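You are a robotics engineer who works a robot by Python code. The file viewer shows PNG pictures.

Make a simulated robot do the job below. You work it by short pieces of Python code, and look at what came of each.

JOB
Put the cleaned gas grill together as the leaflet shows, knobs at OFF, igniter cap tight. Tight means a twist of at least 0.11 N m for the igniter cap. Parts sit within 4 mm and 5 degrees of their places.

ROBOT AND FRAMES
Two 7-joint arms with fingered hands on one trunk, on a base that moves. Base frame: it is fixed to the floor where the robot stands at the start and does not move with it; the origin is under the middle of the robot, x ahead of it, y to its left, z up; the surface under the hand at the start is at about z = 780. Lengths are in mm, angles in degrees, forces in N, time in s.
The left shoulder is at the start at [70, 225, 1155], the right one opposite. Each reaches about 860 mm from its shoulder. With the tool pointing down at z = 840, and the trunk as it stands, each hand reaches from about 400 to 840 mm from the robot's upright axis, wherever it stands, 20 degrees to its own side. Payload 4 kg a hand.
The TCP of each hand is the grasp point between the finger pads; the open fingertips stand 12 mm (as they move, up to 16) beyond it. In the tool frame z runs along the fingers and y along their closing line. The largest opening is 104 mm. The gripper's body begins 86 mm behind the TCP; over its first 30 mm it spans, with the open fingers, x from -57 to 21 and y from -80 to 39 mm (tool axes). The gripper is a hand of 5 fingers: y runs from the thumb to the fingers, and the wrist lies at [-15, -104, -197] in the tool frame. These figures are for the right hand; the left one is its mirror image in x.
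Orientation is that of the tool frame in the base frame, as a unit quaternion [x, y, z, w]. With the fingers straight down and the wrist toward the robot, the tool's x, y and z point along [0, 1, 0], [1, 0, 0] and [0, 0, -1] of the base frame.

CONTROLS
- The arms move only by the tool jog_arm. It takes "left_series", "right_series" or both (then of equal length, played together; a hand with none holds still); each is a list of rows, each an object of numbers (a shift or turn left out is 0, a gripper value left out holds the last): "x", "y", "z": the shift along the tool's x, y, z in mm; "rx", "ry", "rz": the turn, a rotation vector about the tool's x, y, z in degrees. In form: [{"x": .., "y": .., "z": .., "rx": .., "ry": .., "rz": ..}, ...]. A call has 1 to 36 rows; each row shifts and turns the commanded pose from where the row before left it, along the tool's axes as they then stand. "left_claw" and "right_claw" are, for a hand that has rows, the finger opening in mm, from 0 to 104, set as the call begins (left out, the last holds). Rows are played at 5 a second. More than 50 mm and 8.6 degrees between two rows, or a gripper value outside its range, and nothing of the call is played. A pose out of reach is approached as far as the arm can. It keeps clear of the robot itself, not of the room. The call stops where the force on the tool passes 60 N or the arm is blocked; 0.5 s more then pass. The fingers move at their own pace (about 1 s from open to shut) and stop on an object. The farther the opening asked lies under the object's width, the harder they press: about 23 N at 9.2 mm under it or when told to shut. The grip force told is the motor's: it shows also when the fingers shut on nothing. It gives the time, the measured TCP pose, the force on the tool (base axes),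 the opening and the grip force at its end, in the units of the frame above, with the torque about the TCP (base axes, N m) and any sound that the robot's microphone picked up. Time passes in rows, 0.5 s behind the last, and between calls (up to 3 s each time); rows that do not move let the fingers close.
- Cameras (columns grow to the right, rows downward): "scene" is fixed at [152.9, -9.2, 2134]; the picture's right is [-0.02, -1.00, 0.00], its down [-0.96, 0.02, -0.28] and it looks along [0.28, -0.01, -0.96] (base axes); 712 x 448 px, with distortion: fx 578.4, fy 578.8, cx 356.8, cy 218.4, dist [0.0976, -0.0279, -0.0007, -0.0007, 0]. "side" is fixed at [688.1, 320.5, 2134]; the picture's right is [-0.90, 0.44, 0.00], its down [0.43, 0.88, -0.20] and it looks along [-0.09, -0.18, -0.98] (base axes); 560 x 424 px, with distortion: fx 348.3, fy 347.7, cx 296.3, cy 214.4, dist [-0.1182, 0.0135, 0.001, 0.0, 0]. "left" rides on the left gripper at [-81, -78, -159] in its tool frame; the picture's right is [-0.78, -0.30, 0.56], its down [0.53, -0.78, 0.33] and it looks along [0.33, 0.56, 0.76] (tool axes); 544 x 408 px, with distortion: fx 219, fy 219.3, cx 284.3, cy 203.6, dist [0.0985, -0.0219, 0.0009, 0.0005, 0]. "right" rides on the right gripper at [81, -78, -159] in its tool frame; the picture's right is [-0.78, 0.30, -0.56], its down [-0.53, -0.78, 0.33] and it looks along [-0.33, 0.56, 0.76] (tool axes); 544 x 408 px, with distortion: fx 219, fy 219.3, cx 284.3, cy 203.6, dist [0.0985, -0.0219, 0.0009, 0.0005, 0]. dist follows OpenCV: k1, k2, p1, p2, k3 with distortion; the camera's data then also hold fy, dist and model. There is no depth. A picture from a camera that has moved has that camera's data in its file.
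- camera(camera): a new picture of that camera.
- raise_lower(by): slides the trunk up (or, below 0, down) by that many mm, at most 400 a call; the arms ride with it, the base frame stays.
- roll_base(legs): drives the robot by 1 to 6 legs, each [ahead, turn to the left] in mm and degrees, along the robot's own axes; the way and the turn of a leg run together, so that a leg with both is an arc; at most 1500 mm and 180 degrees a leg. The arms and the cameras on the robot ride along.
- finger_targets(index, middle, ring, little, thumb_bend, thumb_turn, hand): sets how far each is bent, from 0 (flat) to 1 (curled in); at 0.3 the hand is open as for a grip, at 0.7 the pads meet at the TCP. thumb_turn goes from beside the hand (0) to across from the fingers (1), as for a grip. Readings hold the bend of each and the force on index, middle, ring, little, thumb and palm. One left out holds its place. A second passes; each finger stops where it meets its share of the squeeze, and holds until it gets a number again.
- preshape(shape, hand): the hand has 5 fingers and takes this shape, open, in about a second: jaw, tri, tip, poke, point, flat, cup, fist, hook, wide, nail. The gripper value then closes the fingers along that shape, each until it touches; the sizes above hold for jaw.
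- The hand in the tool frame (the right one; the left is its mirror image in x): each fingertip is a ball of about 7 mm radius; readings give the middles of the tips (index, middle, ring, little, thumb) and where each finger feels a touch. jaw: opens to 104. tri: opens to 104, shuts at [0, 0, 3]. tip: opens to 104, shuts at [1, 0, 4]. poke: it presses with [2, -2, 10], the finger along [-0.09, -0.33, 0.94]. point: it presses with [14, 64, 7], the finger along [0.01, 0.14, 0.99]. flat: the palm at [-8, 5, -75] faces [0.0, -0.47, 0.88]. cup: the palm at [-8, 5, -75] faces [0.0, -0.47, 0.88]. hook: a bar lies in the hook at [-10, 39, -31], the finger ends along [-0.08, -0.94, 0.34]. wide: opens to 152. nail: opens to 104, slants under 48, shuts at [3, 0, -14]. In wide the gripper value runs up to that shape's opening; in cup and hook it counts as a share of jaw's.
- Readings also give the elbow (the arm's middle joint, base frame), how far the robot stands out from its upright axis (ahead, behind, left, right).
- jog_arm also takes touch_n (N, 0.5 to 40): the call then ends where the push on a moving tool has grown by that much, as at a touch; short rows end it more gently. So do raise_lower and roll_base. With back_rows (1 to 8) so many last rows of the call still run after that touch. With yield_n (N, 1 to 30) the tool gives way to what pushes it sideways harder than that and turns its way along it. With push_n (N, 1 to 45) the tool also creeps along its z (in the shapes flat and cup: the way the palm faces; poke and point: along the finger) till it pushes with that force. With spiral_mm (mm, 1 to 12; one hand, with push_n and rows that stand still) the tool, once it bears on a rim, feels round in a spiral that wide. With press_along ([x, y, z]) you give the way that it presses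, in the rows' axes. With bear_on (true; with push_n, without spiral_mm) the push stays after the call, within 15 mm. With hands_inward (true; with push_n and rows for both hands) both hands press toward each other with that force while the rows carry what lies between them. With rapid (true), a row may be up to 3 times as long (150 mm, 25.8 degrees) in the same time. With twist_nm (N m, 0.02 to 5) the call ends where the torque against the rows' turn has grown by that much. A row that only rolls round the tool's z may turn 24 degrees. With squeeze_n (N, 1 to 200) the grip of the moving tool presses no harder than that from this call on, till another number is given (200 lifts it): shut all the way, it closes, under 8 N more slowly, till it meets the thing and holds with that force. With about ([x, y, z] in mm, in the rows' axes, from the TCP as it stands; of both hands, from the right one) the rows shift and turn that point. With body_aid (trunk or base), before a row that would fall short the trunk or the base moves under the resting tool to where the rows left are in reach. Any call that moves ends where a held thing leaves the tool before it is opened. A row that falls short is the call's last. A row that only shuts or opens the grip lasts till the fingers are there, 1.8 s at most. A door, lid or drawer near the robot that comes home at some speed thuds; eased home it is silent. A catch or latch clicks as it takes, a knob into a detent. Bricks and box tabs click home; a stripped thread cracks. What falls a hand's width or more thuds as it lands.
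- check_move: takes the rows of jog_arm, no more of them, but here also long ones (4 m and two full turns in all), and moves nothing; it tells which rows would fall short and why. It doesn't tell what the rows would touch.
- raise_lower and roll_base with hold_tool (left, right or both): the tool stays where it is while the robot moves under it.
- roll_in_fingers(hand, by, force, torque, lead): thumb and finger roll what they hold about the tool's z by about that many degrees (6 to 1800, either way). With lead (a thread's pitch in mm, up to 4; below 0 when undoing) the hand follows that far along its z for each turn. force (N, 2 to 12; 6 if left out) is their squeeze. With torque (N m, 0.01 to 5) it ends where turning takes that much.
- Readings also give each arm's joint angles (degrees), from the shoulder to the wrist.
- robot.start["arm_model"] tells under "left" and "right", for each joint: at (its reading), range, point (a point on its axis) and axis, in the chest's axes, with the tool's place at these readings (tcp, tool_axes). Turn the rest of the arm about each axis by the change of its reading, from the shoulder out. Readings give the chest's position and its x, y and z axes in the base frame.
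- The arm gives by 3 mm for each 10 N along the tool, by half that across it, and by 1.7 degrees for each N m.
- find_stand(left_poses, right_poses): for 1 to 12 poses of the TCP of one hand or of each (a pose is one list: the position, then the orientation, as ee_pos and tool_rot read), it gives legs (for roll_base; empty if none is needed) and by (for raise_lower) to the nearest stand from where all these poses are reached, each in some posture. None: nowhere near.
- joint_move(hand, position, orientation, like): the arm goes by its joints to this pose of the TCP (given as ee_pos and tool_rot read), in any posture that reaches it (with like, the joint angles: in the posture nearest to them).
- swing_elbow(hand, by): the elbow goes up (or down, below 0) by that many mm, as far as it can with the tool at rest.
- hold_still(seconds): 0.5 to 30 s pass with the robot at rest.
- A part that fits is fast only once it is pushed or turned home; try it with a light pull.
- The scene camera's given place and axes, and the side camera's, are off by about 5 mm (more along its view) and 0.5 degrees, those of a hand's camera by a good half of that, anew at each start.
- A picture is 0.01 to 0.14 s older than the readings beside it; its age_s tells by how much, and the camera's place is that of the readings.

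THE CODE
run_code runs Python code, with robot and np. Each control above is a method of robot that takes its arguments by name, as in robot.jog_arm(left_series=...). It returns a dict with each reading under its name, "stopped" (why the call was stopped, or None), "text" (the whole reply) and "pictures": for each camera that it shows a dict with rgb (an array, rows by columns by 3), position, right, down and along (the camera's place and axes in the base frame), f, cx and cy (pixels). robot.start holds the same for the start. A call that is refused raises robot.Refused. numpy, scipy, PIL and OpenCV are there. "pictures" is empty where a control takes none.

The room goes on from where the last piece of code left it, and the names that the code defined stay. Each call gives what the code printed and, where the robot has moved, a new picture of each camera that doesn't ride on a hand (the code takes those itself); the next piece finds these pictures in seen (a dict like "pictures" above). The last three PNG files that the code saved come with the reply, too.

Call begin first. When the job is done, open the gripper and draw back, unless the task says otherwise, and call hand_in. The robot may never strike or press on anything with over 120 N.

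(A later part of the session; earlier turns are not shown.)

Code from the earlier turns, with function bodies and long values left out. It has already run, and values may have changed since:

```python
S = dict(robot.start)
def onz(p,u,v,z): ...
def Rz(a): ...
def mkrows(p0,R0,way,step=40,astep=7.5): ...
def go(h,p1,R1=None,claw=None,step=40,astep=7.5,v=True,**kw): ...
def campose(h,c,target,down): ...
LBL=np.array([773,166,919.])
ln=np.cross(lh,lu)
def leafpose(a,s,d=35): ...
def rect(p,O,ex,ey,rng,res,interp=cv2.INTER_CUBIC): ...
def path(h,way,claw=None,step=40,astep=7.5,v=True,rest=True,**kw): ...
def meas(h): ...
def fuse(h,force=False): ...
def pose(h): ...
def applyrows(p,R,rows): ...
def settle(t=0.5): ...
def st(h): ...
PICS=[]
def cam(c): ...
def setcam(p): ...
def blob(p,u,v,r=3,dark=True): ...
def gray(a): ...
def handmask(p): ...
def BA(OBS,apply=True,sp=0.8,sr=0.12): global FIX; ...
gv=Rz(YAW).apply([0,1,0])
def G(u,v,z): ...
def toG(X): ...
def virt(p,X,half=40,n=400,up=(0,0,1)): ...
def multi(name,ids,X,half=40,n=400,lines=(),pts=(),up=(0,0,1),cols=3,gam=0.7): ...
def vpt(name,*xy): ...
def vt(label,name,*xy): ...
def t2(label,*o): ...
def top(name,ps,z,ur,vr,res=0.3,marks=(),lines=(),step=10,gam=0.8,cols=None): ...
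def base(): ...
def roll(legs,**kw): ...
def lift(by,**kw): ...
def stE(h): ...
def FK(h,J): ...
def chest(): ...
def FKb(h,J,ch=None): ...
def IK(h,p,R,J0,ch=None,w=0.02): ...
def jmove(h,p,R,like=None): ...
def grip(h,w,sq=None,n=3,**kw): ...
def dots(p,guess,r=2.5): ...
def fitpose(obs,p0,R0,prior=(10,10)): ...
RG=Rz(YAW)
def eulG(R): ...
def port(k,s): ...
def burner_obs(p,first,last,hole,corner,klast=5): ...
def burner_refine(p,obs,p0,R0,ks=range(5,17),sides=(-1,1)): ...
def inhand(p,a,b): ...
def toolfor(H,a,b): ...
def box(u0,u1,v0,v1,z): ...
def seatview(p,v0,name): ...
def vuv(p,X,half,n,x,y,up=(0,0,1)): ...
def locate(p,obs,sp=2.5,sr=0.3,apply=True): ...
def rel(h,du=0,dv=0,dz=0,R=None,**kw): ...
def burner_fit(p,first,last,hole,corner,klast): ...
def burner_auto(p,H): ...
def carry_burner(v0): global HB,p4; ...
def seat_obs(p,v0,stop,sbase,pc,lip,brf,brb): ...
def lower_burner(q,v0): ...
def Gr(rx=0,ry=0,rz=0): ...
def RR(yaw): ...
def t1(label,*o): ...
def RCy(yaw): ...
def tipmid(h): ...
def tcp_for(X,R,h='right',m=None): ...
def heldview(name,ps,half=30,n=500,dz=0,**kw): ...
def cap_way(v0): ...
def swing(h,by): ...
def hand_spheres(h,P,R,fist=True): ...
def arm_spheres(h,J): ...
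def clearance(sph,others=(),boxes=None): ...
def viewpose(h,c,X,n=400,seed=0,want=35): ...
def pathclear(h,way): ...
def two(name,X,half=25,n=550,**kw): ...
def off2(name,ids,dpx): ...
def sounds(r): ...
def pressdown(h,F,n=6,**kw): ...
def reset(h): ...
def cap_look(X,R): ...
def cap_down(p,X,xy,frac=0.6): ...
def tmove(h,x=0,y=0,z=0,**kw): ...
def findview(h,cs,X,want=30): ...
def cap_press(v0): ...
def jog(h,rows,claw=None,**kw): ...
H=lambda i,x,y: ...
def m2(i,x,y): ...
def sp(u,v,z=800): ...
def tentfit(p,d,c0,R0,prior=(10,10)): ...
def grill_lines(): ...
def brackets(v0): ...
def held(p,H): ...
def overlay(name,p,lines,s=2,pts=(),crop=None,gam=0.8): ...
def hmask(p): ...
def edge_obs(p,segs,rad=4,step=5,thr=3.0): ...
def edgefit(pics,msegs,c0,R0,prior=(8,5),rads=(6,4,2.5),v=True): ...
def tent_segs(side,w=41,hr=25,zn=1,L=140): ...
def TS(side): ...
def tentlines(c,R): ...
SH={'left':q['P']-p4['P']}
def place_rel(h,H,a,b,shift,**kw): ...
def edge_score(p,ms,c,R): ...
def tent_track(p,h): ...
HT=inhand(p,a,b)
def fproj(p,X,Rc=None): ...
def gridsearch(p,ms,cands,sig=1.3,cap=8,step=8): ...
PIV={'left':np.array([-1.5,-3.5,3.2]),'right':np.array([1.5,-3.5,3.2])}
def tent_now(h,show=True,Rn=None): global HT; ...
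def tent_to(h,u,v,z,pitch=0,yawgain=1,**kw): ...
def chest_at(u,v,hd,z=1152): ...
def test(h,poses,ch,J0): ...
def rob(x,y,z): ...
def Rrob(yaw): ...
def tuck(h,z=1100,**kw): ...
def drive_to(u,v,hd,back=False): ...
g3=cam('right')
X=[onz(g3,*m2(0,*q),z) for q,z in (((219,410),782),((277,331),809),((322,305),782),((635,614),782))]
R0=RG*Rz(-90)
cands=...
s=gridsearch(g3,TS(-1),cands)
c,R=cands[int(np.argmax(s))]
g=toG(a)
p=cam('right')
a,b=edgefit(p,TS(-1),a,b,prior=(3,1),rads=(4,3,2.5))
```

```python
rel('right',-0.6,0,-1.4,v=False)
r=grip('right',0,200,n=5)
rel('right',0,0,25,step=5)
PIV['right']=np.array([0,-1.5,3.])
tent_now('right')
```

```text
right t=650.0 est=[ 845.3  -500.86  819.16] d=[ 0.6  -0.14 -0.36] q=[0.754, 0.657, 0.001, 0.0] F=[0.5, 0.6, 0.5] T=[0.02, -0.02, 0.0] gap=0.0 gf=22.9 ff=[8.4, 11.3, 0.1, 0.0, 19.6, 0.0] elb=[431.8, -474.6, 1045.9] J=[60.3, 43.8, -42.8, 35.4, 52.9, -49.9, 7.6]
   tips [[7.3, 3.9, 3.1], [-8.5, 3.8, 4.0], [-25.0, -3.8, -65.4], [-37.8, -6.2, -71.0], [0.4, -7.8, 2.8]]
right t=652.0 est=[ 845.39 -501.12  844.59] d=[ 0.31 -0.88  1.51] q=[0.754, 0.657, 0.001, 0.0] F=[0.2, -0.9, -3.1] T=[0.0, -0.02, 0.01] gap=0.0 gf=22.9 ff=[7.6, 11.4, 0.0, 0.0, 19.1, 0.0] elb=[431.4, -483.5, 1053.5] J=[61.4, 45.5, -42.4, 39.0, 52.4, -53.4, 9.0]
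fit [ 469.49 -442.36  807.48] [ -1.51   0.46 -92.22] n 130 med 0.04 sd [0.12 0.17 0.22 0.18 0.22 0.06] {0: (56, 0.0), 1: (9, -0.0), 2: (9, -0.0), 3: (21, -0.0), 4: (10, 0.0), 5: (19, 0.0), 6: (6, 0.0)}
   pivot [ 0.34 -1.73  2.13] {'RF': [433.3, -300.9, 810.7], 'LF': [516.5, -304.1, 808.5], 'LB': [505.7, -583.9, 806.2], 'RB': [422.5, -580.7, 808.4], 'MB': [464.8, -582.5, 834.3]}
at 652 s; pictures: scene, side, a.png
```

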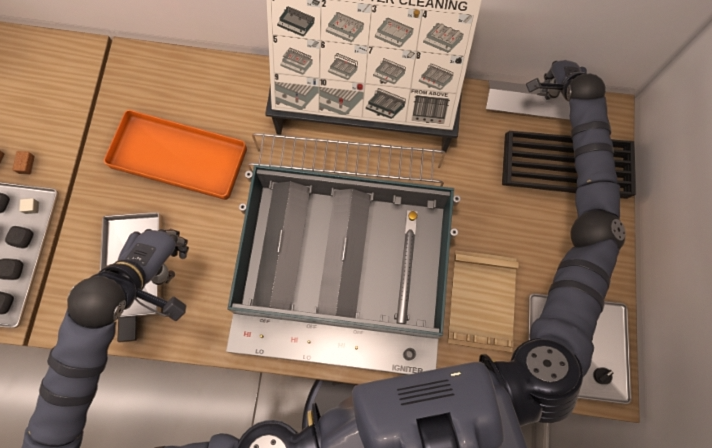

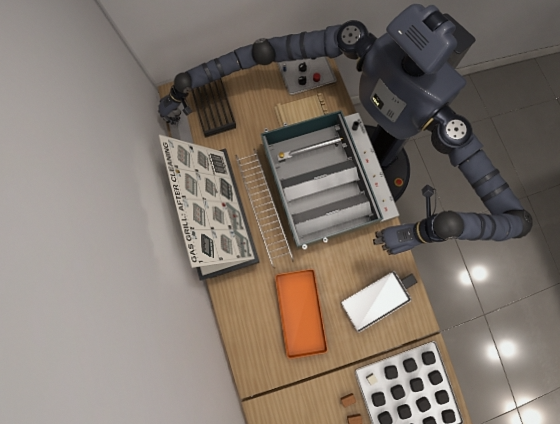

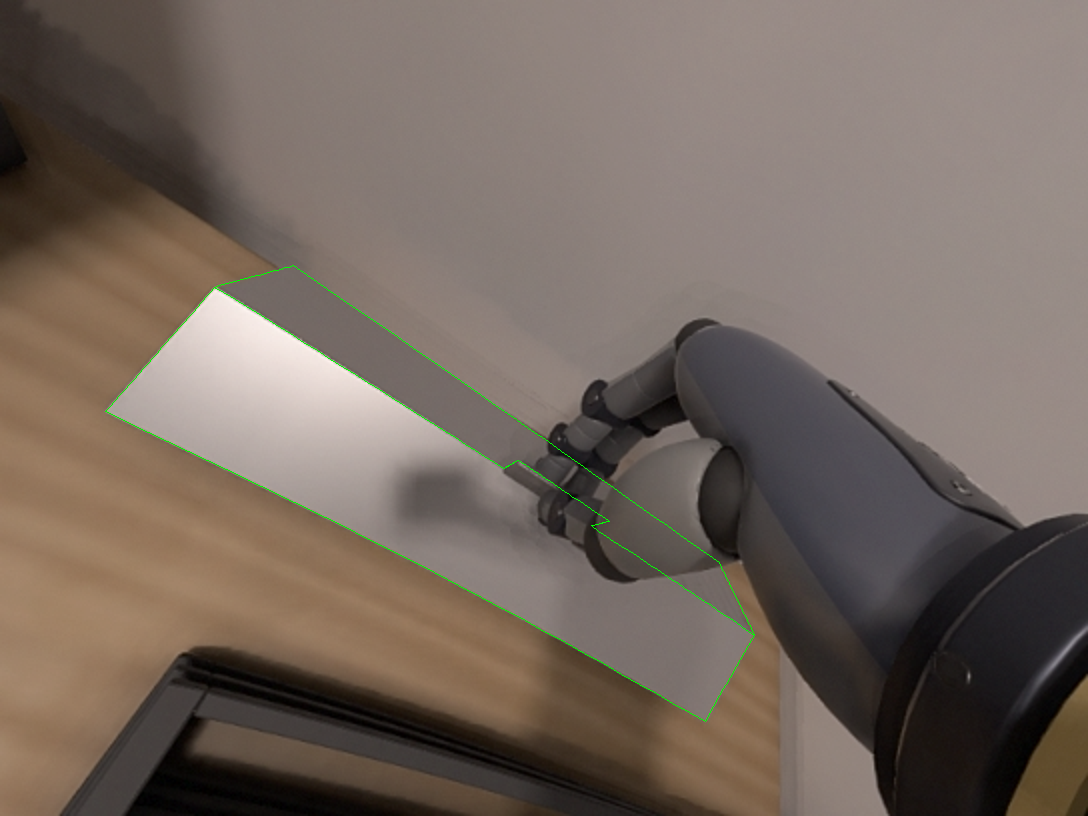

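```python
def carrycheck(h,way,pts,Hh):
    p,R=pose(h); J=np.array(S[h+'_joint angles']); m=1e9; ev=0; ez=1e9;mh=1e9
    for w in mkrows(p,R,way,30,5):
        p,R=applyrows(p,R,[w]); a=p+R.apply(Hh[0]); b=R*Hh[1]
        c=clearance([(a+b.apply(q),0) for q in pts]); J,e=IK(h,p,R,J); el=toG(FKb(h,J)[2][3]); ch=clearance(hand_spheres(h,p,R))
        print(toG(p).round(),round(c),round(ch),el.round(),round(e),J.round())
TP=[(x,y,0) for x in np.linspace(-140,140,8) for y in (-42,42)]
print(toG(LBL),RG.inv().apply(ln))
way=[(G(450,-440,910),RR(0)),(G(350,-410,990),RR(5)),(G(250,-330,1050),RR(18)),(G(120,-190,1050),RR(50)),(G(0,-140,1030),RR(90))]
carrycheck('right',way,TP,HT)
```

```text
[308.39 207.73 919.  ] [-0.86 -0.    0.52]
[ 465. -442.  866.] 15 12 [  52. -497. 1057.] 0 [ 61.  48. -42.  45.  52. -57.  12.]
[ 457. -441.  888.] 23 20 [  48. -509. 1062.] 0 [ 61.  51. -42.  51.  52. -60.  15.]
[ 450. -440.  910.] 30 27 [  44. -518. 1067.] 0 [ 61.  53. -42.  55.  52. -63.  17.]
[ 430. -434.  926.] 52 47 [  32. -538. 1070.] 0 [ 59.  56. -41.  64.  53. -67.  20.]
[ 410. -428.  942.] 62 66 [  22. -554. 1075.] 0 [ 58.  60. -42.  71.  54. -69.  23.]
[ 390. -422.  958.] 56 86 [  12. -569. 1082.] 0 [ 58.  63. -42.  78.  56. -71.  26.]
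[ 370. -416.  974.] 50 106 [   3. -581. 1090.] 0 [ 57.  66. -41.  84.  58. -73.  28.]
[ 350. -410.  990.] 48 126 [  -5. -591. 1097.] 0 [ 57.  69. -41.  89.  59. -76.  30.]
[ 330. -394. 1002.] 43 145 [ -10. -596. 1101.] 0 [ 57.  70. -40.  94.  61. -77.  31.]
[ 310. -378. 1014.] 48 165 [ -13. -600. 1104.] 0 [ 57.  71. -39.  99.  62. -79.  32.]
[ 290. -362. 1026.] 42 167 [ -14. -602. 1107.] 0 [ 58.  72. -38. 103.  64. -81.  33.]
[ 270. -346. 1038.] 60 165 [ -14. -602. 1110.] 0 [ 59.  72. -38. 107.  66. -84.  34.]
[ 250. -330. 1050.] 60 166 [ -12. -601. 1112.] 0 [ 60.  71. -37. 111.  67. -86.  35.]
[ 231. -310. 1050.] 59 147 [ -10. -598. 1109.] 0 [ 60.  71. -37. 114.  69. -86.  34.]
[ 213. -290. 1050.] 59 130 [  -6. -594. 1107.] 0 [ 60.  70. -37. 117.  70. -86.  34.]
[ 194. -270. 1050.] 57 117 [  -1. -589. 1105.] 0 [ 61.  68. -37. 120.  72. -87.  33.]
[ 176. -250. 1050.] 56 107 [   6. -582. 1102.] 0 [ 62.  67. -38. 122.  73. -87.  33.]
[ 157. -230. 1050.] 56 102 [  14. -572. 1099.] 0 [ 62.  64. -38. 124.  74. -88.  32.]
[ 139. -210. 1050.] 56 101 [  23. -561. 1096.] 0 [ 64.  62. -39. 126.  75. -88.  32.]
[ 120. -190. 1050.] 56 101 [  32. -547. 1092.] 0 [ 65.  59. -40. 128.  75. -89.  32.]
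[ 107. -184. 1048.] 53 99 [  32. -546. 1090.] 0 [ 64.  59. -40. 129.  77. -88.  29.]
[  93. -179. 1046.] 51 97 [  33. -545. 1088.] 0 [ 64.  58. -40. 130.  79. -87.  27.]
[  80. -173. 1043.] 49 94 [  34. -542. 1086.] 0 [ 63.  58. -40. 131.  81. -86.  24.]
[  67. -168. 1041.] 46 92 [  35. -539. 1083.] 0 [ 63.  57. -40. 132.  83. -85.  22.]
[  53. -162. 1039.] 44 90 [  38. -535. 1080.] 0 [ 63.  56. -40. 133.  84. -85.  19.]
[  40. -157. 1037.] 42 88 [  40. -530. 1077.] 0 [ 62.  55. -40. 134.  86. -85.  17.]
[  27. -151. 1034.] 39 85 [  43. -524. 1074.] 0 [ 62.  54. -40. 135.  87. -84.  15.]
[  13. -146. 1032.] 37 83 [  46. -517. 1071.] 0 [ 62.  52. -41. 135.  88. -84.  12.]
[  -0. -140. 1030.] 35 81 [  50. -509. 1068.] 0 [ 62.  51. -41. 136.  90. -84.  10.]
at 652 s; pictures: none, as the robot has not moved
```

```python
path('right',[(G(445,-440,910),RR(0)),(G(400,-420,950),RR(2))],step=20,astep=4); stE('right')
swing('right',-45)
path('right',[(G(345,-400,995),RR(5))],step=20,astep=4); stE('right')
path('right',[(G(250,-320,1050),RR(16))],step=20,astep=4); stE('right')
```

```text
right t=654.4 est=[ 776.25 -469.28  950.34] d=[-1.45 -1.52  0.56] q=[0.741, 0.671, 0.002, -0.002] F=[0.0, -0.4, -3.7] T=[0.0, -0.01, 0.0] gap=0.0 gf=22.5 ff=[8.7, 11.6, 0.0, 0.0, 20.2, 0.0] elb=[378.4, -555.9, 1079.2] J=[56.9, 61.4, -40.5, 75.4, 54.5, -70.7, 25.4]
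   elbow G [  17.16 -561.7  1079.2 ] out [668.0, 270.0, 621.0, 590.0]
right t=656.2 est=[ 775.63 -469.29  950.58] d=[-1.63 -0.01  0.62] q=[0.74, 0.672, -0.001, -0.001] F=[-0.2, 0.6, -2.5] T=[0.02, -0.03, 0.0] gap=0.0 gf=23.4 ff=[8.6, 12.1, 0.1, 0.1, 20.5, 0.0] elb=[385.5, -532.0, 1036.0] J=[48.4, 53.3, -20.4, 75.7, 43.8, -78.8, 18.7]
   elbow G [  20.89 -537.05 1036.  ] out [668.0, 270.0, 621.0, 589.0]
right t=657.9 est=[ 724.98 -441.08  994.77] d=[-0.88 -0.22 -0.47] q=[0.725, 0.688, 0.0, 0.002] F=[0.1, 1.1, -2.0] T=[-0.02, -0.02, 0.0] gap=0.0 gf=23.6 ff=[8.3, 12.5, 0.1, 0.0, 20.8, 0.0] elb=[365.7, -552.8, 1042.4] J=[44.8, 58.2, -16.9, 91.4, 48.0, -87.1, 24.7]
   elbow G [   4.15 -560.39 1042.4 ] out [626.0, 270.0, 621.0, 574.0]
right t=660.4 est=[ 642.6  -349.01 1050.22] d=[ 0.3  -0.49  0.28] q=[0.656, 0.755, 0.0, 0.0] F=[-1.3, -0.3, -2.2] T=[0.02, -0.03, 0.01] gap=0.0 gf=22.8 ff=[8.5, 12.3, 0.0, 0.0, 20.6, 0.0] elb=[375.2, -546.9, 1048.7] J=[48.5, 57.3, -16.2, 111.1, 55.7, -100.7, 31.1]
   elbow G [  12.75 -553.23 1048.7 ] out [573.0, 270.0, 621.0, 580.0]
at 660 s; pictures: scene, side
```

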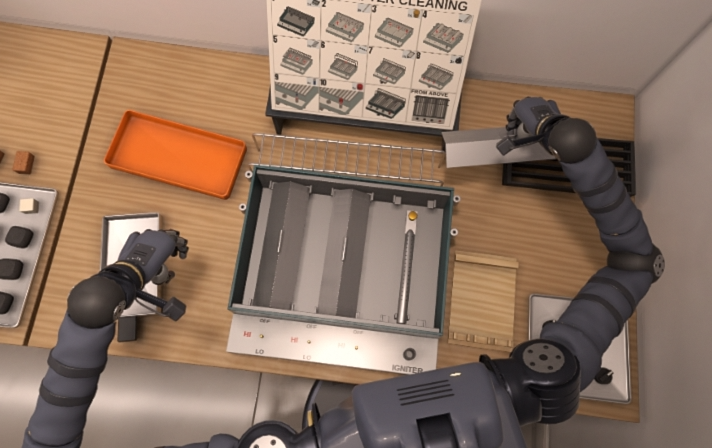

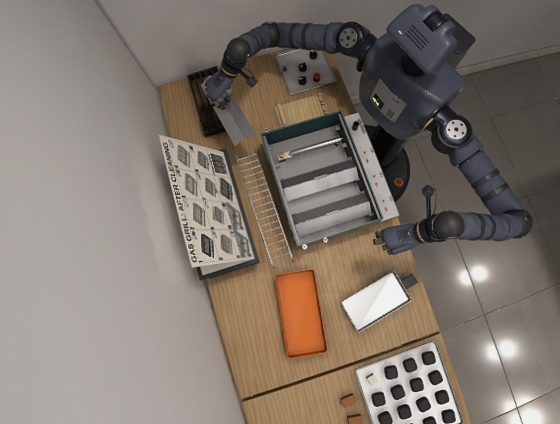

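```python
path('right',[(G(120,-190,1045),RR(50)),(G(0,-140,1010),RR(92))],step=20,astep=4); stE('right')
tent_now('right')
```

```text
right t=665.5 est=[ 419.71 -135.83 1010.4 ] d=[0.09 0.03 0.3 ] q=[0.05, 0.999, 0.001, -0.001] F=[0.7, -0.3, -1.8] T=[0.01, -0.03, 0.0] gap=0.0 gf=22.3 ff=[7.9, 12.6, 0.0, 0.0, 20.3, 0.0] elb=[407.2, -480.1, 1010.2] J=[49.7, 43.3, -30.6, 136.1, 84.4, -92.7, 5.6]
   elbow G [  35.23 -482.66 1010.2 ] out [492.0, 270.0, 621.0, 521.0]
fit [   1.16 -144.08  973.94] [-4.45 -0.5  -2.24] n 128 med 0.07 sd [0.23 0.13 0.23 0.22 0.2  0.07] {0: (56, -0.0), 1: (8, 0.2), 2: (9, 0.1), 3: (21, 0.0), 4: (4, -0.3), 5: (22, 0.1), 6: (8, 0.1)}
   pivot [-0.79 -1.44  1.56] {'RF': [-140.4, -180.0, 976.9], 'LF': [-137.1, -97.0, 970.5], 'LB': [142.7, -108.0, 972.9], 'RB': [139.4, -191.0, 979.4], 'MB': [140.9, -147.4, 1003.1]}
at 666 s; pictures: scene, side, a.png
```

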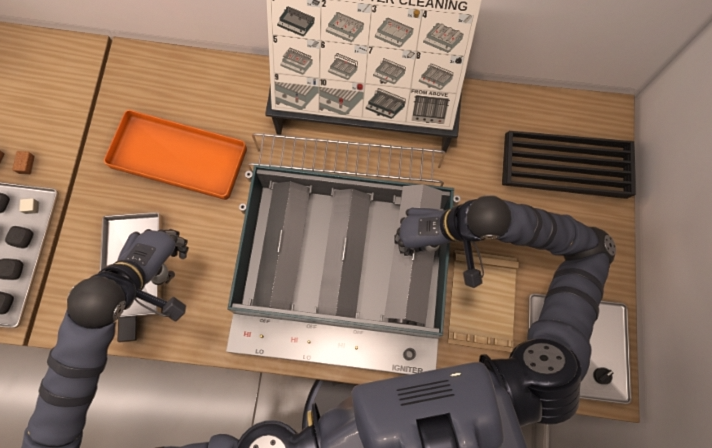

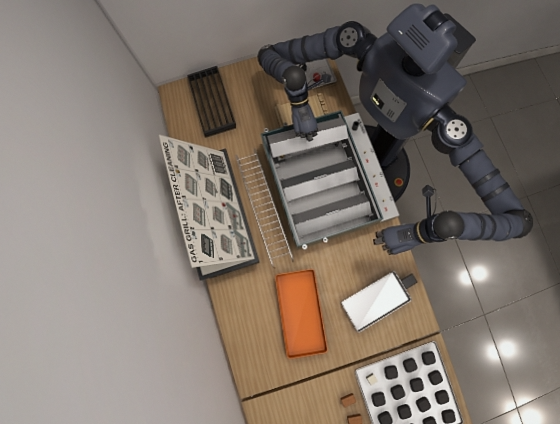

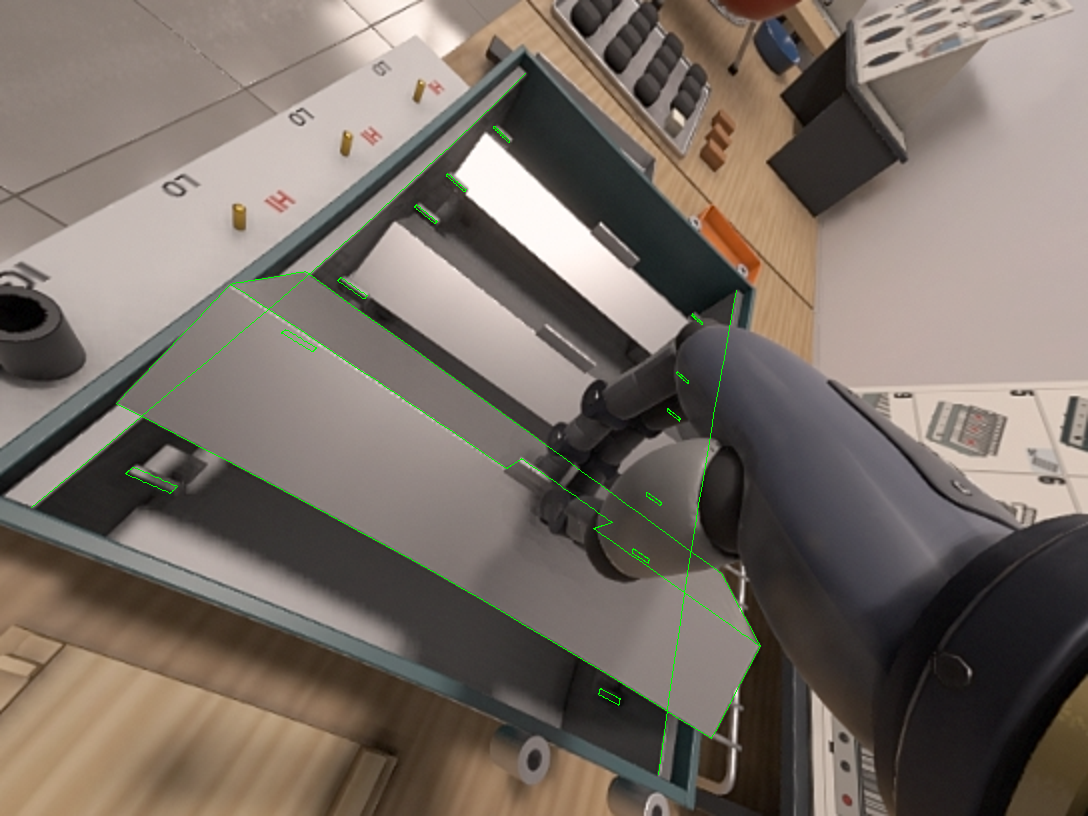

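```python
swing('right',50)
r=tent_to('right',0.5,-140.1,958,pitch=2.5,yawgain=0.9,step=3,astep=0.7,touch_n=2.5)
tent_now('right')
```

```text
right t=667.0 est=[ 419.71 -135.83 1010.4 ] d=[ 0.19 -0.17  0.  ] q=[0.05, 0.999, 0.001, -0.001] F=[0.2, -0.1, -2.5] T=[0.05, -0.01, -0.02] gap=0.0 gf=22.5 ff=[7.6, 12.6, 0.0, 0.0, 19.9, 0.1] elb=[410.9, -513.7, 1056.0] J=[58.3, 51.5, -41.9, 136.1, 87.8, -82.1, 6.2]
   elbow G [  43.53 -515.42 1056.  ] out [492.0, 270.0, 621.0, 551.0]
right t=669.9 est=[ 421.09 -134.86  994.  ] d=[ 0.21  0.06 -1.  ] q=[0.032, 0.998, 0.04, -0.021] F=[0.1, 0.1, -3.2] T=[-0.01, 0.01, -0.02] gap=0.0 gf=23.0 ff=[8.0, 12.5, 0.0, 0.0, 20.5, 0.1] elb=[390.1, -530.4, 1042.1] J=[51.7, 54.4, -40.0, 135.0, 89.4, -75.4, -0.7]
fit [   0.44 -140.31  957.28] [-0.4   2.   -0.56] n 128 med 0.07 sd [0.23 0.14 0.22 0.22 0.19 0.09] {0: (56, 0.0), 1: (8, 0.1), 2: (9, 0.1), 3: (21, 0.0), 4: (5, -0.6), 5: (21, 0.0), 6: (8, 0.2)}
   pivot [-0.3  -1.43  1.62] {'RF': [-139.8, -180.6, 963.5], 'LF': [-139.0, -97.3, 962.9], 'LB': [140.8, -100.0, 953.1], 'RB': [140.0, -183.3, 953.7], 'MB': [141.3, -141.5, 980.4]}
at 670 s; pictures: scene, side, a.png
```

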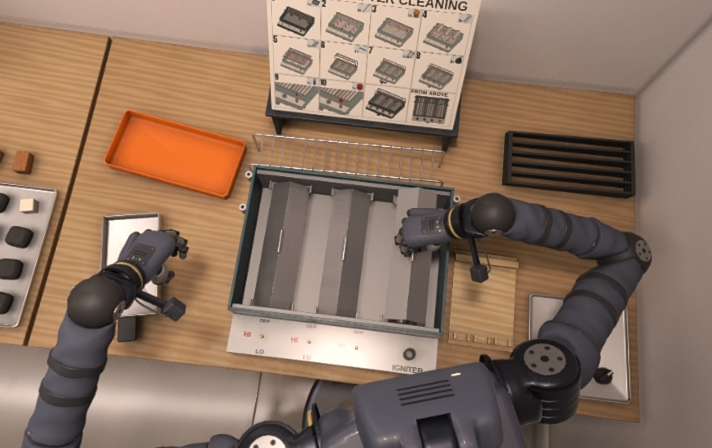

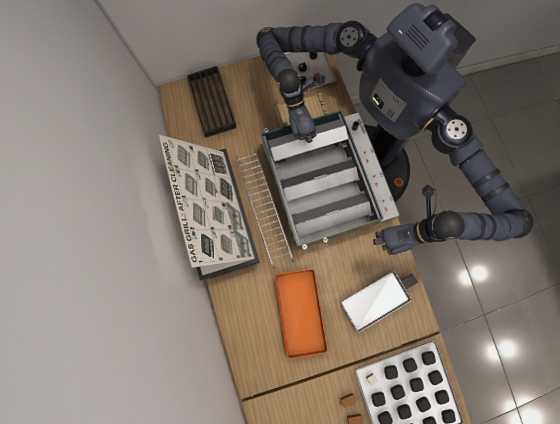

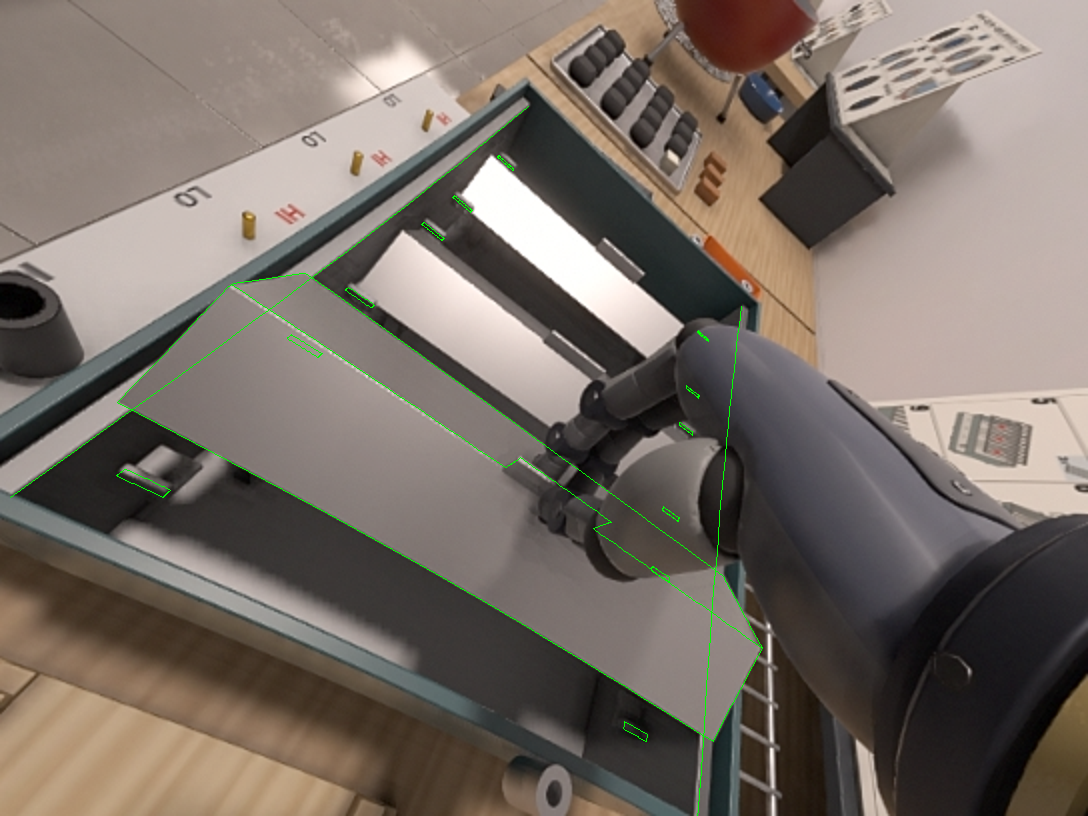

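```python
SH['right']=-1.2*gv
r=tent_to('right',0.2,-140.1,930,pitch=2.5,yawgain=0.8,step=3,astep=0.7,touch_n=2.5)
print(r['stopped'])
tent_now('right')
```

```text
right t=672.9 est=[ 421.05 -134.08  966.85] d=[-0.55 -0.72  0.25] q=[0.031, 0.998, 0.046, -0.028] F=[0.7, -0.3, -2.5] T=[0.01, -0.04, -0.01] gap=0.0 gf=22.8 ff=[8.8, 12.0, 0.0, 0.0, 20.6, 0.0] elb=[378.4, -537.2, 1033.4] J=[47.0, 55.5, -41.1, 134.8, 86.8, -71.7, -3.3]
None
fit [   0.38 -139.44  930.12] [-0.42  2.03 -2.75] n 138 med 0.04 sd [0.22 0.15 0.21 0.21 0.2  0.09] {0: (56, 0.0), 1: (9, 0.0), 2: (9, 0.1), 3: (22, 0.0), 4: (12, 0.0), 5: (21, 0.0), 6: (9, 0.1)}
   pivot [-0.42 -1.39  1.61] {'RF': [-141.3, -175.5, 936.4], 'LF': [-137.3, -92.3, 935.8], 'LB': [142.2, -105.7, 925.9], 'RB': [138.2, -188.9, 926.5], 'MB': [141.1, -147.2, 953.1]}
at 673 s; pictures: scene, side, a.png
```

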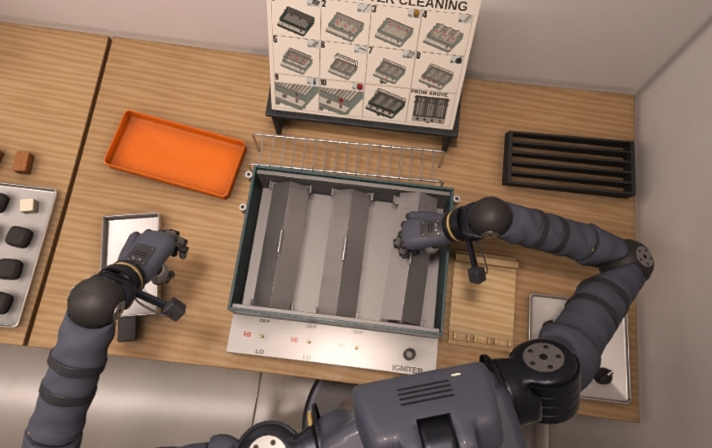

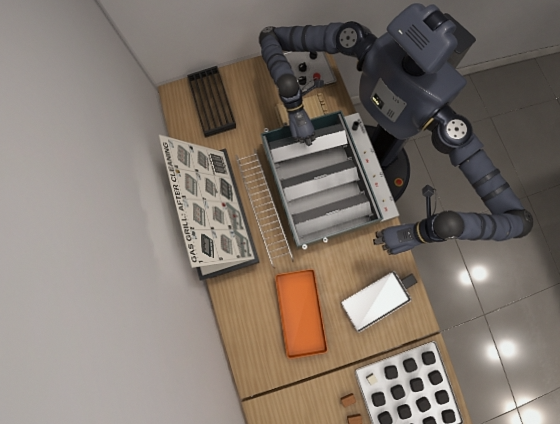

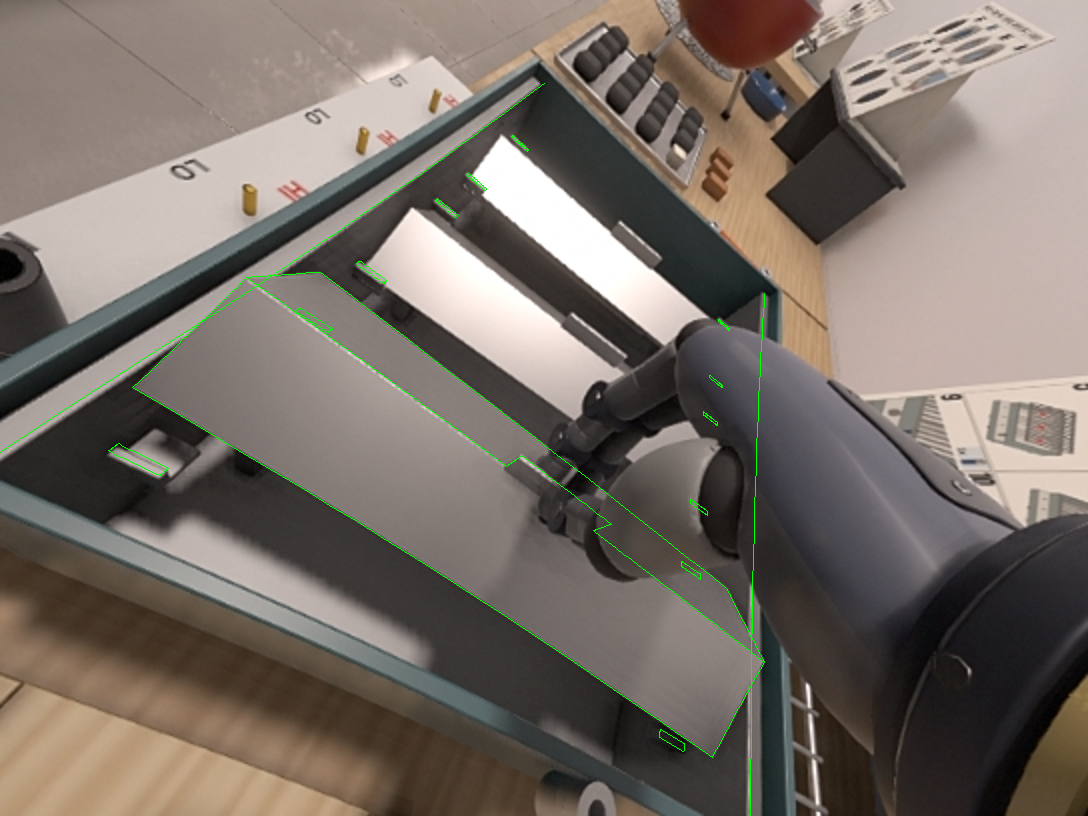

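```python
def gsegs(h):
    s=1 if h=='left' else -1
    L=[((-156.5,-210,5),(-156.5,210,5)),((-152.3,-205,5),(-152.3,205,5)),((-150,s*217.6,5),(150,s*217.6,5)),((-150,s*213.2,5),(140,s*213.2,5)),((-150,-s*217.6,5),(150,-s*217.6,5)),((-143.2,-205,-6),(-143.2,205,-6))]
    return L
def gshift(p,h,segs=None,v=True):
    c,R=edgefit(p,segs or gsegs(h),G(0,0,950),RG,prior=(2,0.3),rads=(2.5,2),v=v)
    X=p['P']; sh=G(0,0,950)+RG.apply(R.inv().apply(X-c))-X; print('   true-assumed G',RG.inv().apply(sh)); return sh
for i in (-3,-2,-1): gshift(PICS[i],'right')
SH['right']=np.zeros(3)
r=tent_to('right',0.3,-140.1,908,pitch=0.3,yawgain=0.8,step=3,astep=0.5,touch_n=2.5)
print(r['stopped'])
p,a,b=tent_now('right'); gshift(p,'right')
```

```text
fit [  0.22   0.16 951.23] [-0.76 -0.23  0.02] n 389 med 0.38 sd [0.23 0.08 0.5  0.12 0.12 0.04] {0: (77, 0.7), 1: (79, -0.3), 2: (52, -0.6), 3: (55, 0.3), 4: (60, -0.0), 5: (66, -0.3)}
   true-assumed G [-0.03 -0.92 -3.08]
fit [ -0.35   0.34 950.4 ] [-0.04  0.2   0.02] n 369 med 0.29 sd [0.28 0.13 0.49 0.11 0.13 0.04] {0: (68, 1.1), 1: (81, -0.0), 2: (44, -0.3), 3: (51, 0.3), 4: (60, -0.1), 5: (65, -0.3)}
   true-assumed G [ 0.15 -0.37 -0.49]
fit [ -0.79   0.11 948.47] [-0.33 -0.19  0.5 ] n 349 med 0.27 sd [0.32 0.14 0.49 0.11 0.12 0.06] {0: (57, 1.3), 1: (78, 0.0), 2: (33, -0.5), 3: (45, 0.6), 4: (60, -0.0), 5: (76, -0.2)}
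   true-assumed G [-0.36 -0.23  0.73]
right t=675.4 est=[ 419.43 -134.37  945.53] d=[-0.63  0.97  1.87] q=[0.011, 0.999, 0.044, -0.011] F=[0.5, 0.0, -2.4] T=[0.01, 0.01, 0.01] gap=0.0 gf=23.1 ff=[8.6, 11.8, 0.0, 0.0, 20.5, 0.0] elb=[370.3, -538.4, 1025.3] J=[44.0, 55.8, -42.7, 135.0, 83.7, -69.6, -7.4]
None
fit [  -0.06 -139.77  908.48] [-0.37  0.37 -0.38] n 134 med 0.06 sd [0.22 0.15 0.2  0.22 0.19 0.09] {0: (54, 0.0), 1: (9, 0.1), 2: (9, 0.0), 3: (22, 0.0), 4: (11, -0.1), 5: (20, -0.0), 6: (9, 0.2)}
   pivot [-0.46 -1.23  1.93] {'RF': [-140.3, -180.5, 910.7], 'LF': [-139.8, -97.2, 910.1], 'LB': [140.2, -99.0, 908.3], 'RB': [139.7, -182.3, 908.9], 'MB': [140.1, -140.5, 935.6]}
fit [  1.52  -1.45 950.9 ] [-0.19  0.78  0.46] n 343 med 0.26 sd [0.33 0.15 0.42 0.09 0.14 0.05] {0: (52, 1.2), 1: (79, -0.1), 2: (30, -0.6), 3: (41, 0.4), 4: (60, -0.1), 5: (81, -0.1)}
   true-assumed G [-2.56  1.48 -1.39]
at 675 s; pictures: scene, side, a.png
```

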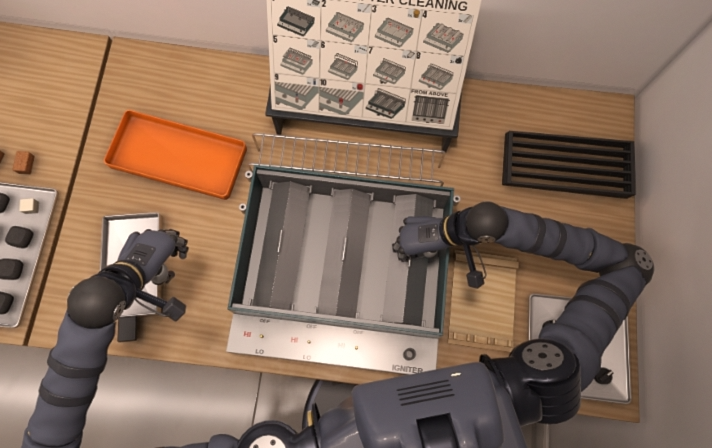

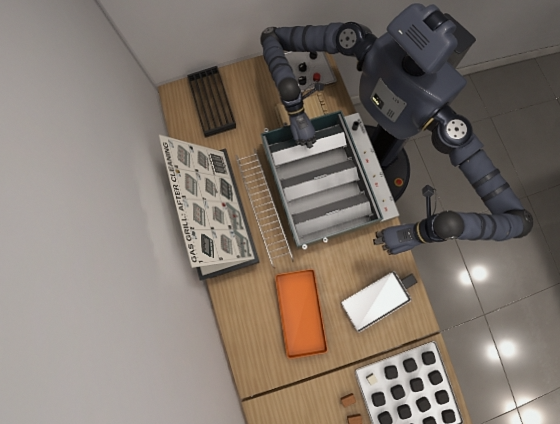

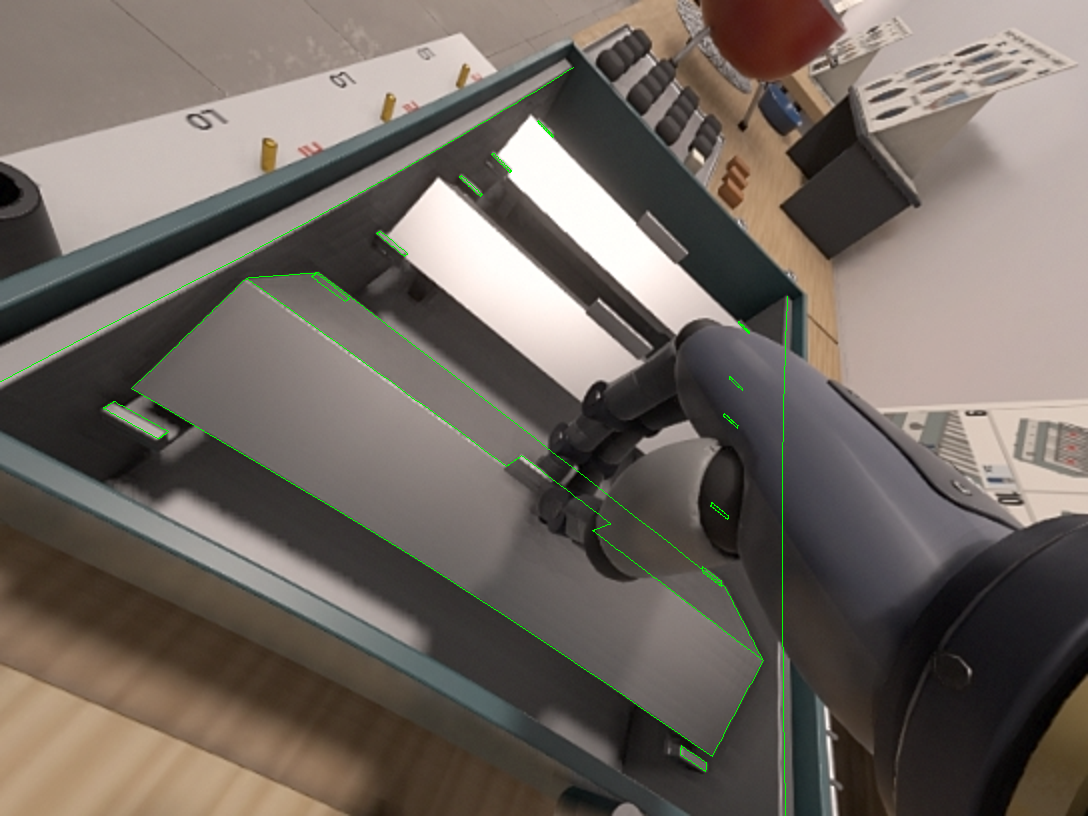

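```python
r=tent_to('right',0.6,-140.3,900.5,pitch=0.0,yawgain=0.9,step=2,astep=0.5,touch_n=4)
p,a,b=tent_now('right')
```

```text
right t=677.5 est=[ 419.6  -135.05  937.46] d=[-0.4   0.45 -0.26] q=[0.007, 0.999, 0.049, -0.007] F=[0.1, 0.4, -3.0] T=[-0.04, 0.01, -0.02] gap=0.0 gf=22.9 ff=[9.3, 10.8, 0.1, 0.1, 20.2, 0.0] elb=[361.9, -542.2, 1022.4] J=[42.2, 56.6, -42.9, 135.0, 82.9, -67.9, -9.4]
fit [   0.89 -140.1   900.43] [-0.15  0.    0.49] n 138 med 0.05 sd [0.22 0.14 0.2  0.22 0.19 0.09] {0: (55, -0.0), 1: (9, 0.0), 2: (9, 0.0), 3: (22, 0.0), 4: (12, 0.0), 5: (22, 0.0), 6: (9, 0.1)}
   pivot [-0.92 -1.12  1.91] {'RF': [-138.8, -182.9, 901.6], 'LF': [-139.5, -99.6, 901.3], 'LB': [140.5, -97.3, 901.3], 'RB': [141.2, -180.6, 901.5], 'MB': [140.9, -138.8, 928.4]}
at 677 s; pictures: scene, side, a.png
```

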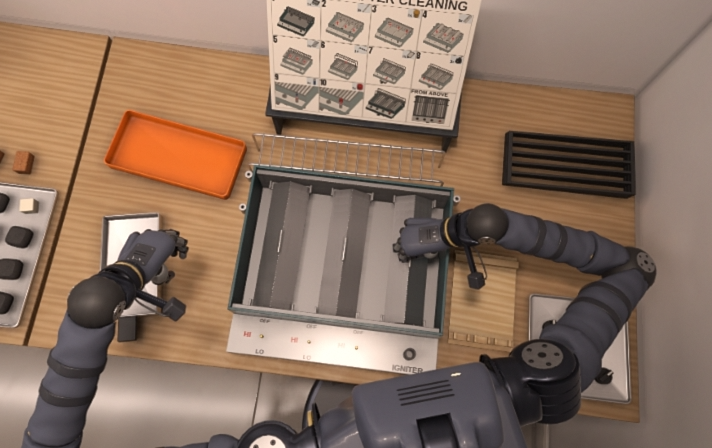

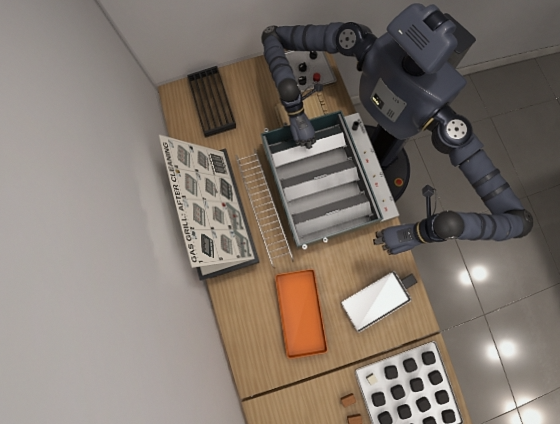

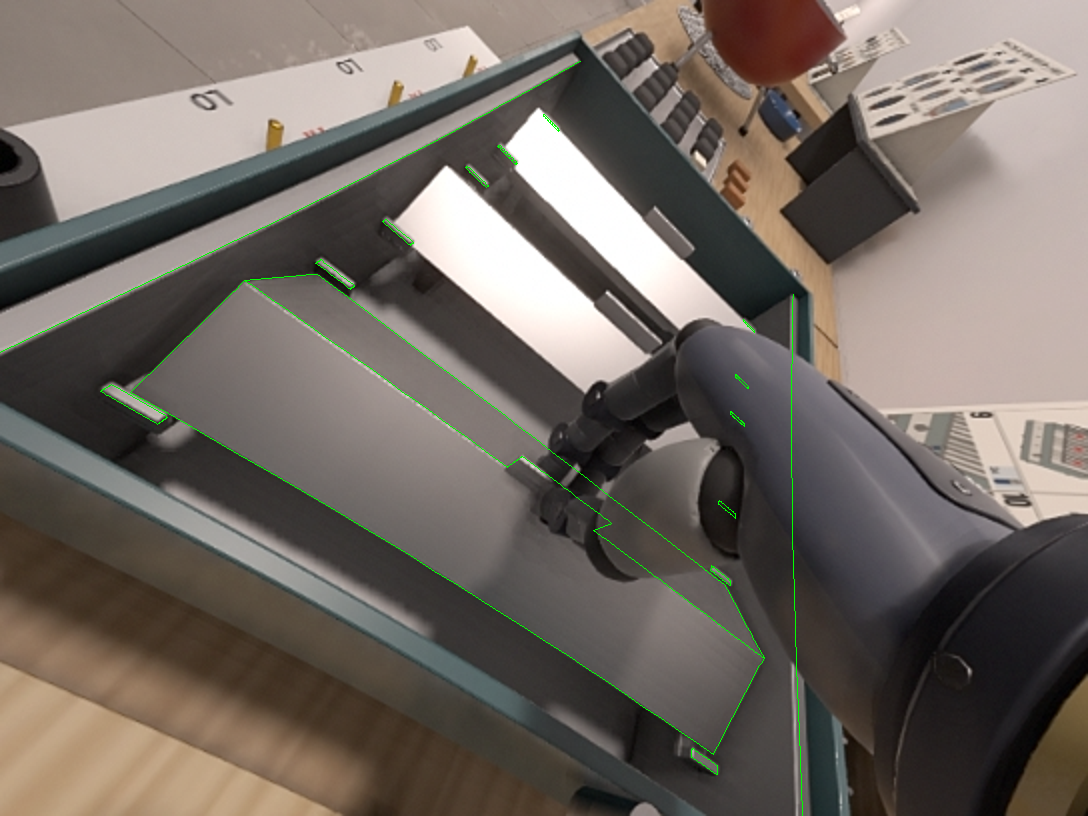

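```python
r=rel('right',-0.3,0,-10,step=2,touch_n=5)
p,a,b=tent_now('right')
```

```text
STOPPED stopped in row 6 (right hand): the force on the tool changed by as much as was asked; the commanded pose now lies on the row's line, as far along as the tool got
right t=679.7 est=[ 419.44 -135.03  932.14] d=[ 1.26 -0.17 -0.04] q=[0.007, 0.999, 0.049, -0.007] F=[-0.5, -0.1, -2.4] T=[0.02, 0.01, -0.01] gap=0.0 gf=23.0 ff=[10.2, 11.0, 0.1, 0.1, 21.1, 0.1] elb=[363.5, -543.4, 1020.0] J=[41.4, 56.7, -43.2, 134.9, 82.3, -67.3, -9.8]
   err [-0.14  0.02 -4.68]
fit [   0.66 -140.14  895.17] [-0.21  0.27  0.58] n 132 med 0.05 sd [0.22 0.15 0.21 0.22 0.19 0.09] {0: (54, 0.0), 1: (8, 0.0), 2: (9, 0.1), 3: (22, 0.0), 4: (11, -0.1), 5: (19, 0.0), 6: (9, 0.1)}
   pivot [-1.01 -1.13  1.85] {'RF': [-138.9, -183.2, 897.0], 'LF': [-139.7, -99.9, 896.7], 'LB': [140.2, -97.1, 895.3], 'RB': [141.1, -180.4, 895.7], 'MB': [140.8, -138.6, 922.5]}
at 680 s; pictures: scene, side, a.png
```

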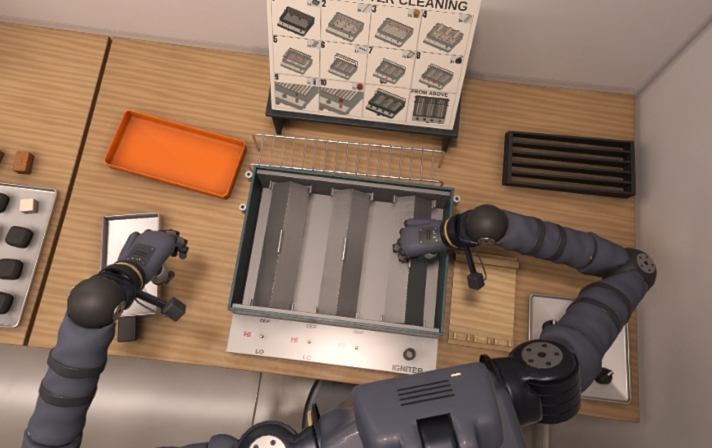

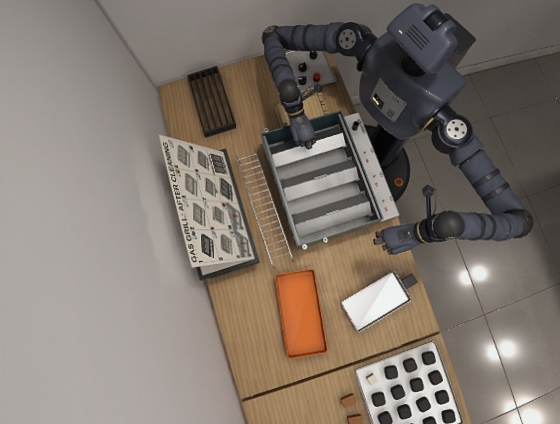

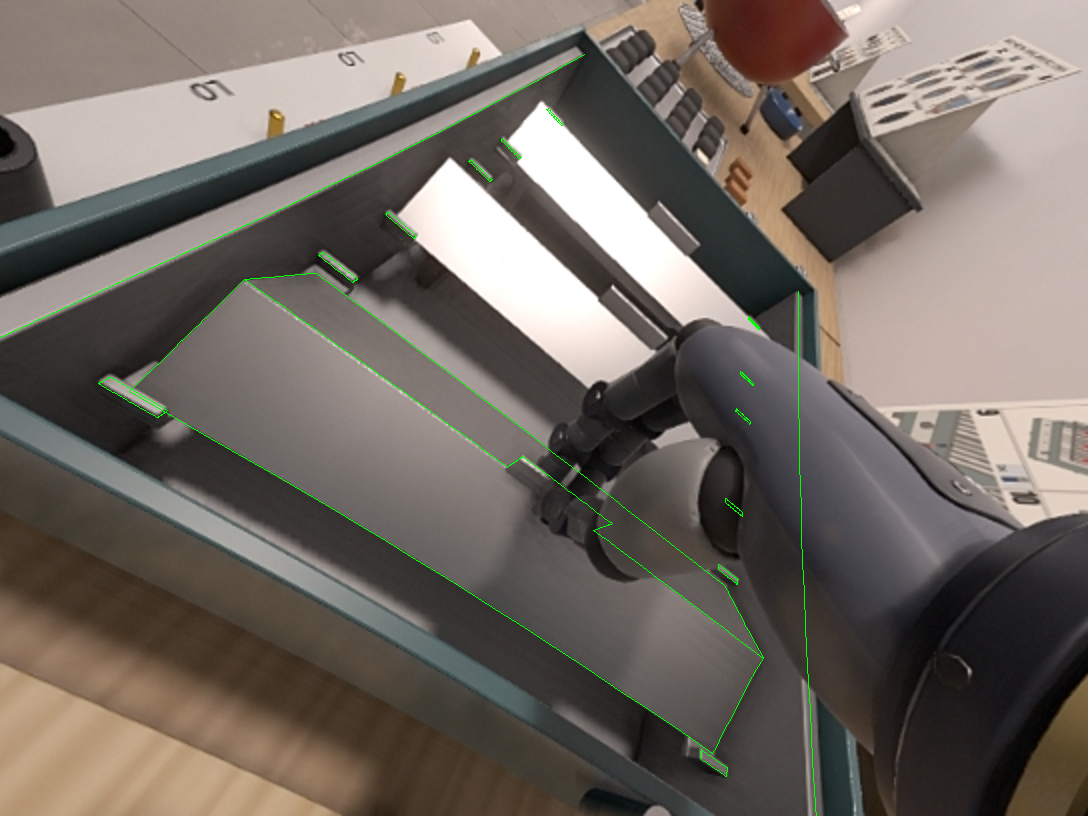

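```python
r=rel('right',0,0,-1.2,step=1,touch_n=5,v=False)
r=grip('right',24); print(sounds(r))
rel('right',0,0,40,step=8)
rel('right',-20,-10,70,step=20)
p=cam('right'); gshift(p,'right'); L=[]
for v0 in (-140.1,0.4,141):
    a,b=edgefit(p,TS(-1),G(0.5,v0,895),RG,prior=(2,1),rads=(3,2.5)); L+=tentlines(a,b)
overlay('a.png',p,L+grill_lines()[2:]+brackets(0.4)+brackets(141)+brackets(-140.1))
top('b.png',[140,141,142],812,(230,395),(-670,-340),res=0.5,cols=2)
```

```text
right t=683.1 est=[ 419.69 -134.85  931.45] d=[0.61 0.45 0.35] q=[0.007, 0.999, 0.049, -0.007] F=[0.3, -0.9, -0.7] T=[-0.02, 0.05, 0.01] gap=24.6 gf=0.0 ff=[0.0, 0.0, 0.0, 0.1, 0.0, 0.1] elb=[363.5, -543.4, 1020.0] J=[41.3, 56.7, -43.3, 134.9, 82.2, -67.1, -10.0]
   tips [[8.7, 18.9, 4.3], [-9.5, 19.5, 3.5], [-25.6, -6.9, -54.7], [-36.8, -7.8, -62.2], [0.1, -20.0, 2.9]]
[]
right t=685.7 est=[ 419.63 -134.46  970.81] d=[-0.13  0.96 -0.91] q=[0.007, 0.999, 0.049, -0.007] F=[-0.4, 0.2, 0.0] T=[0.02, 0.01, 0.01] gap=24.6 gf=0.1 ff=[0.0, 0.0, 0.0, 0.0, 0.1, 0.1] elb=[378.2, -533.6, 1035.9] J=[47.0, 55.5, -41.0, 135.4, 86.8, -71.6, -6.4]
right t=687.4 est=[ 398.29 -141.11 1039.66] d=[-0.29  1.01 -1.86] q=[0.006, 0.999, 0.05, -0.006] F=[-0.4, -1.0, 0.5] T=[0.0, 0.01, -0.02] gap=24.6 gf=0.0 ff=[0.2, 0.1, 0.0, 0.0, 0.1, 0.0] elb=[401.3, -529.5, 1061.2] J=[57.5, 54.6, -36.0, 138.3, 96.6, -78.4, 2.2]
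fit [  0.3   -0.89 951.42] [-0.35  0.03  0.14] n 393 med 0.27 sd [0.3  0.29 0.91 0.19 0.22 0.05] {0: (78, 0.9), 1: (82, -0.1), 2: (51, -0.3), 3: (53, 0.3), 4: (47, 0.0), 5: (82, -0.2)}
   true-assumed G [-0.72  0.41 -2.33]
fit [   1.54 -140.45  897.42] [0.04 0.   0.53] n 145 med 0.08 sd [0.24 0.28 0.64 0.54 0.56 0.14] {0: (56, 0.0), 1: (9, -0.0), 2: (9, 0.0), 3: (21, -1.1), 4: (19, -0.2), 5: (22, 0.0), 6: (9, 0.0)}
fit [  0.05   0.32 898.36] [0.77 0.19 0.03] n 82 med 0.06 sd [0.32 1.36 1.63 0.49 0.56 0.49] {0: (26, -0.0), 1: (9, 0.1), 3: (22, 0.0), 5: (16, 0.0), 6: (9, 0.1)}
fit [  1.05 130.73 904.  ] [-0.73  0.02 -0.09] n 93 med 0.06 sd [0.44 4.17 3.13 0.49 0.6  0.8 ] {0: (31, 0.1), 1: (9, 0.0), 3: (22, 0.2), 5: (22, -0.0), 6: (9, 0.0)}
at 687 s; pictures: scene, side, a.png, b.png
```

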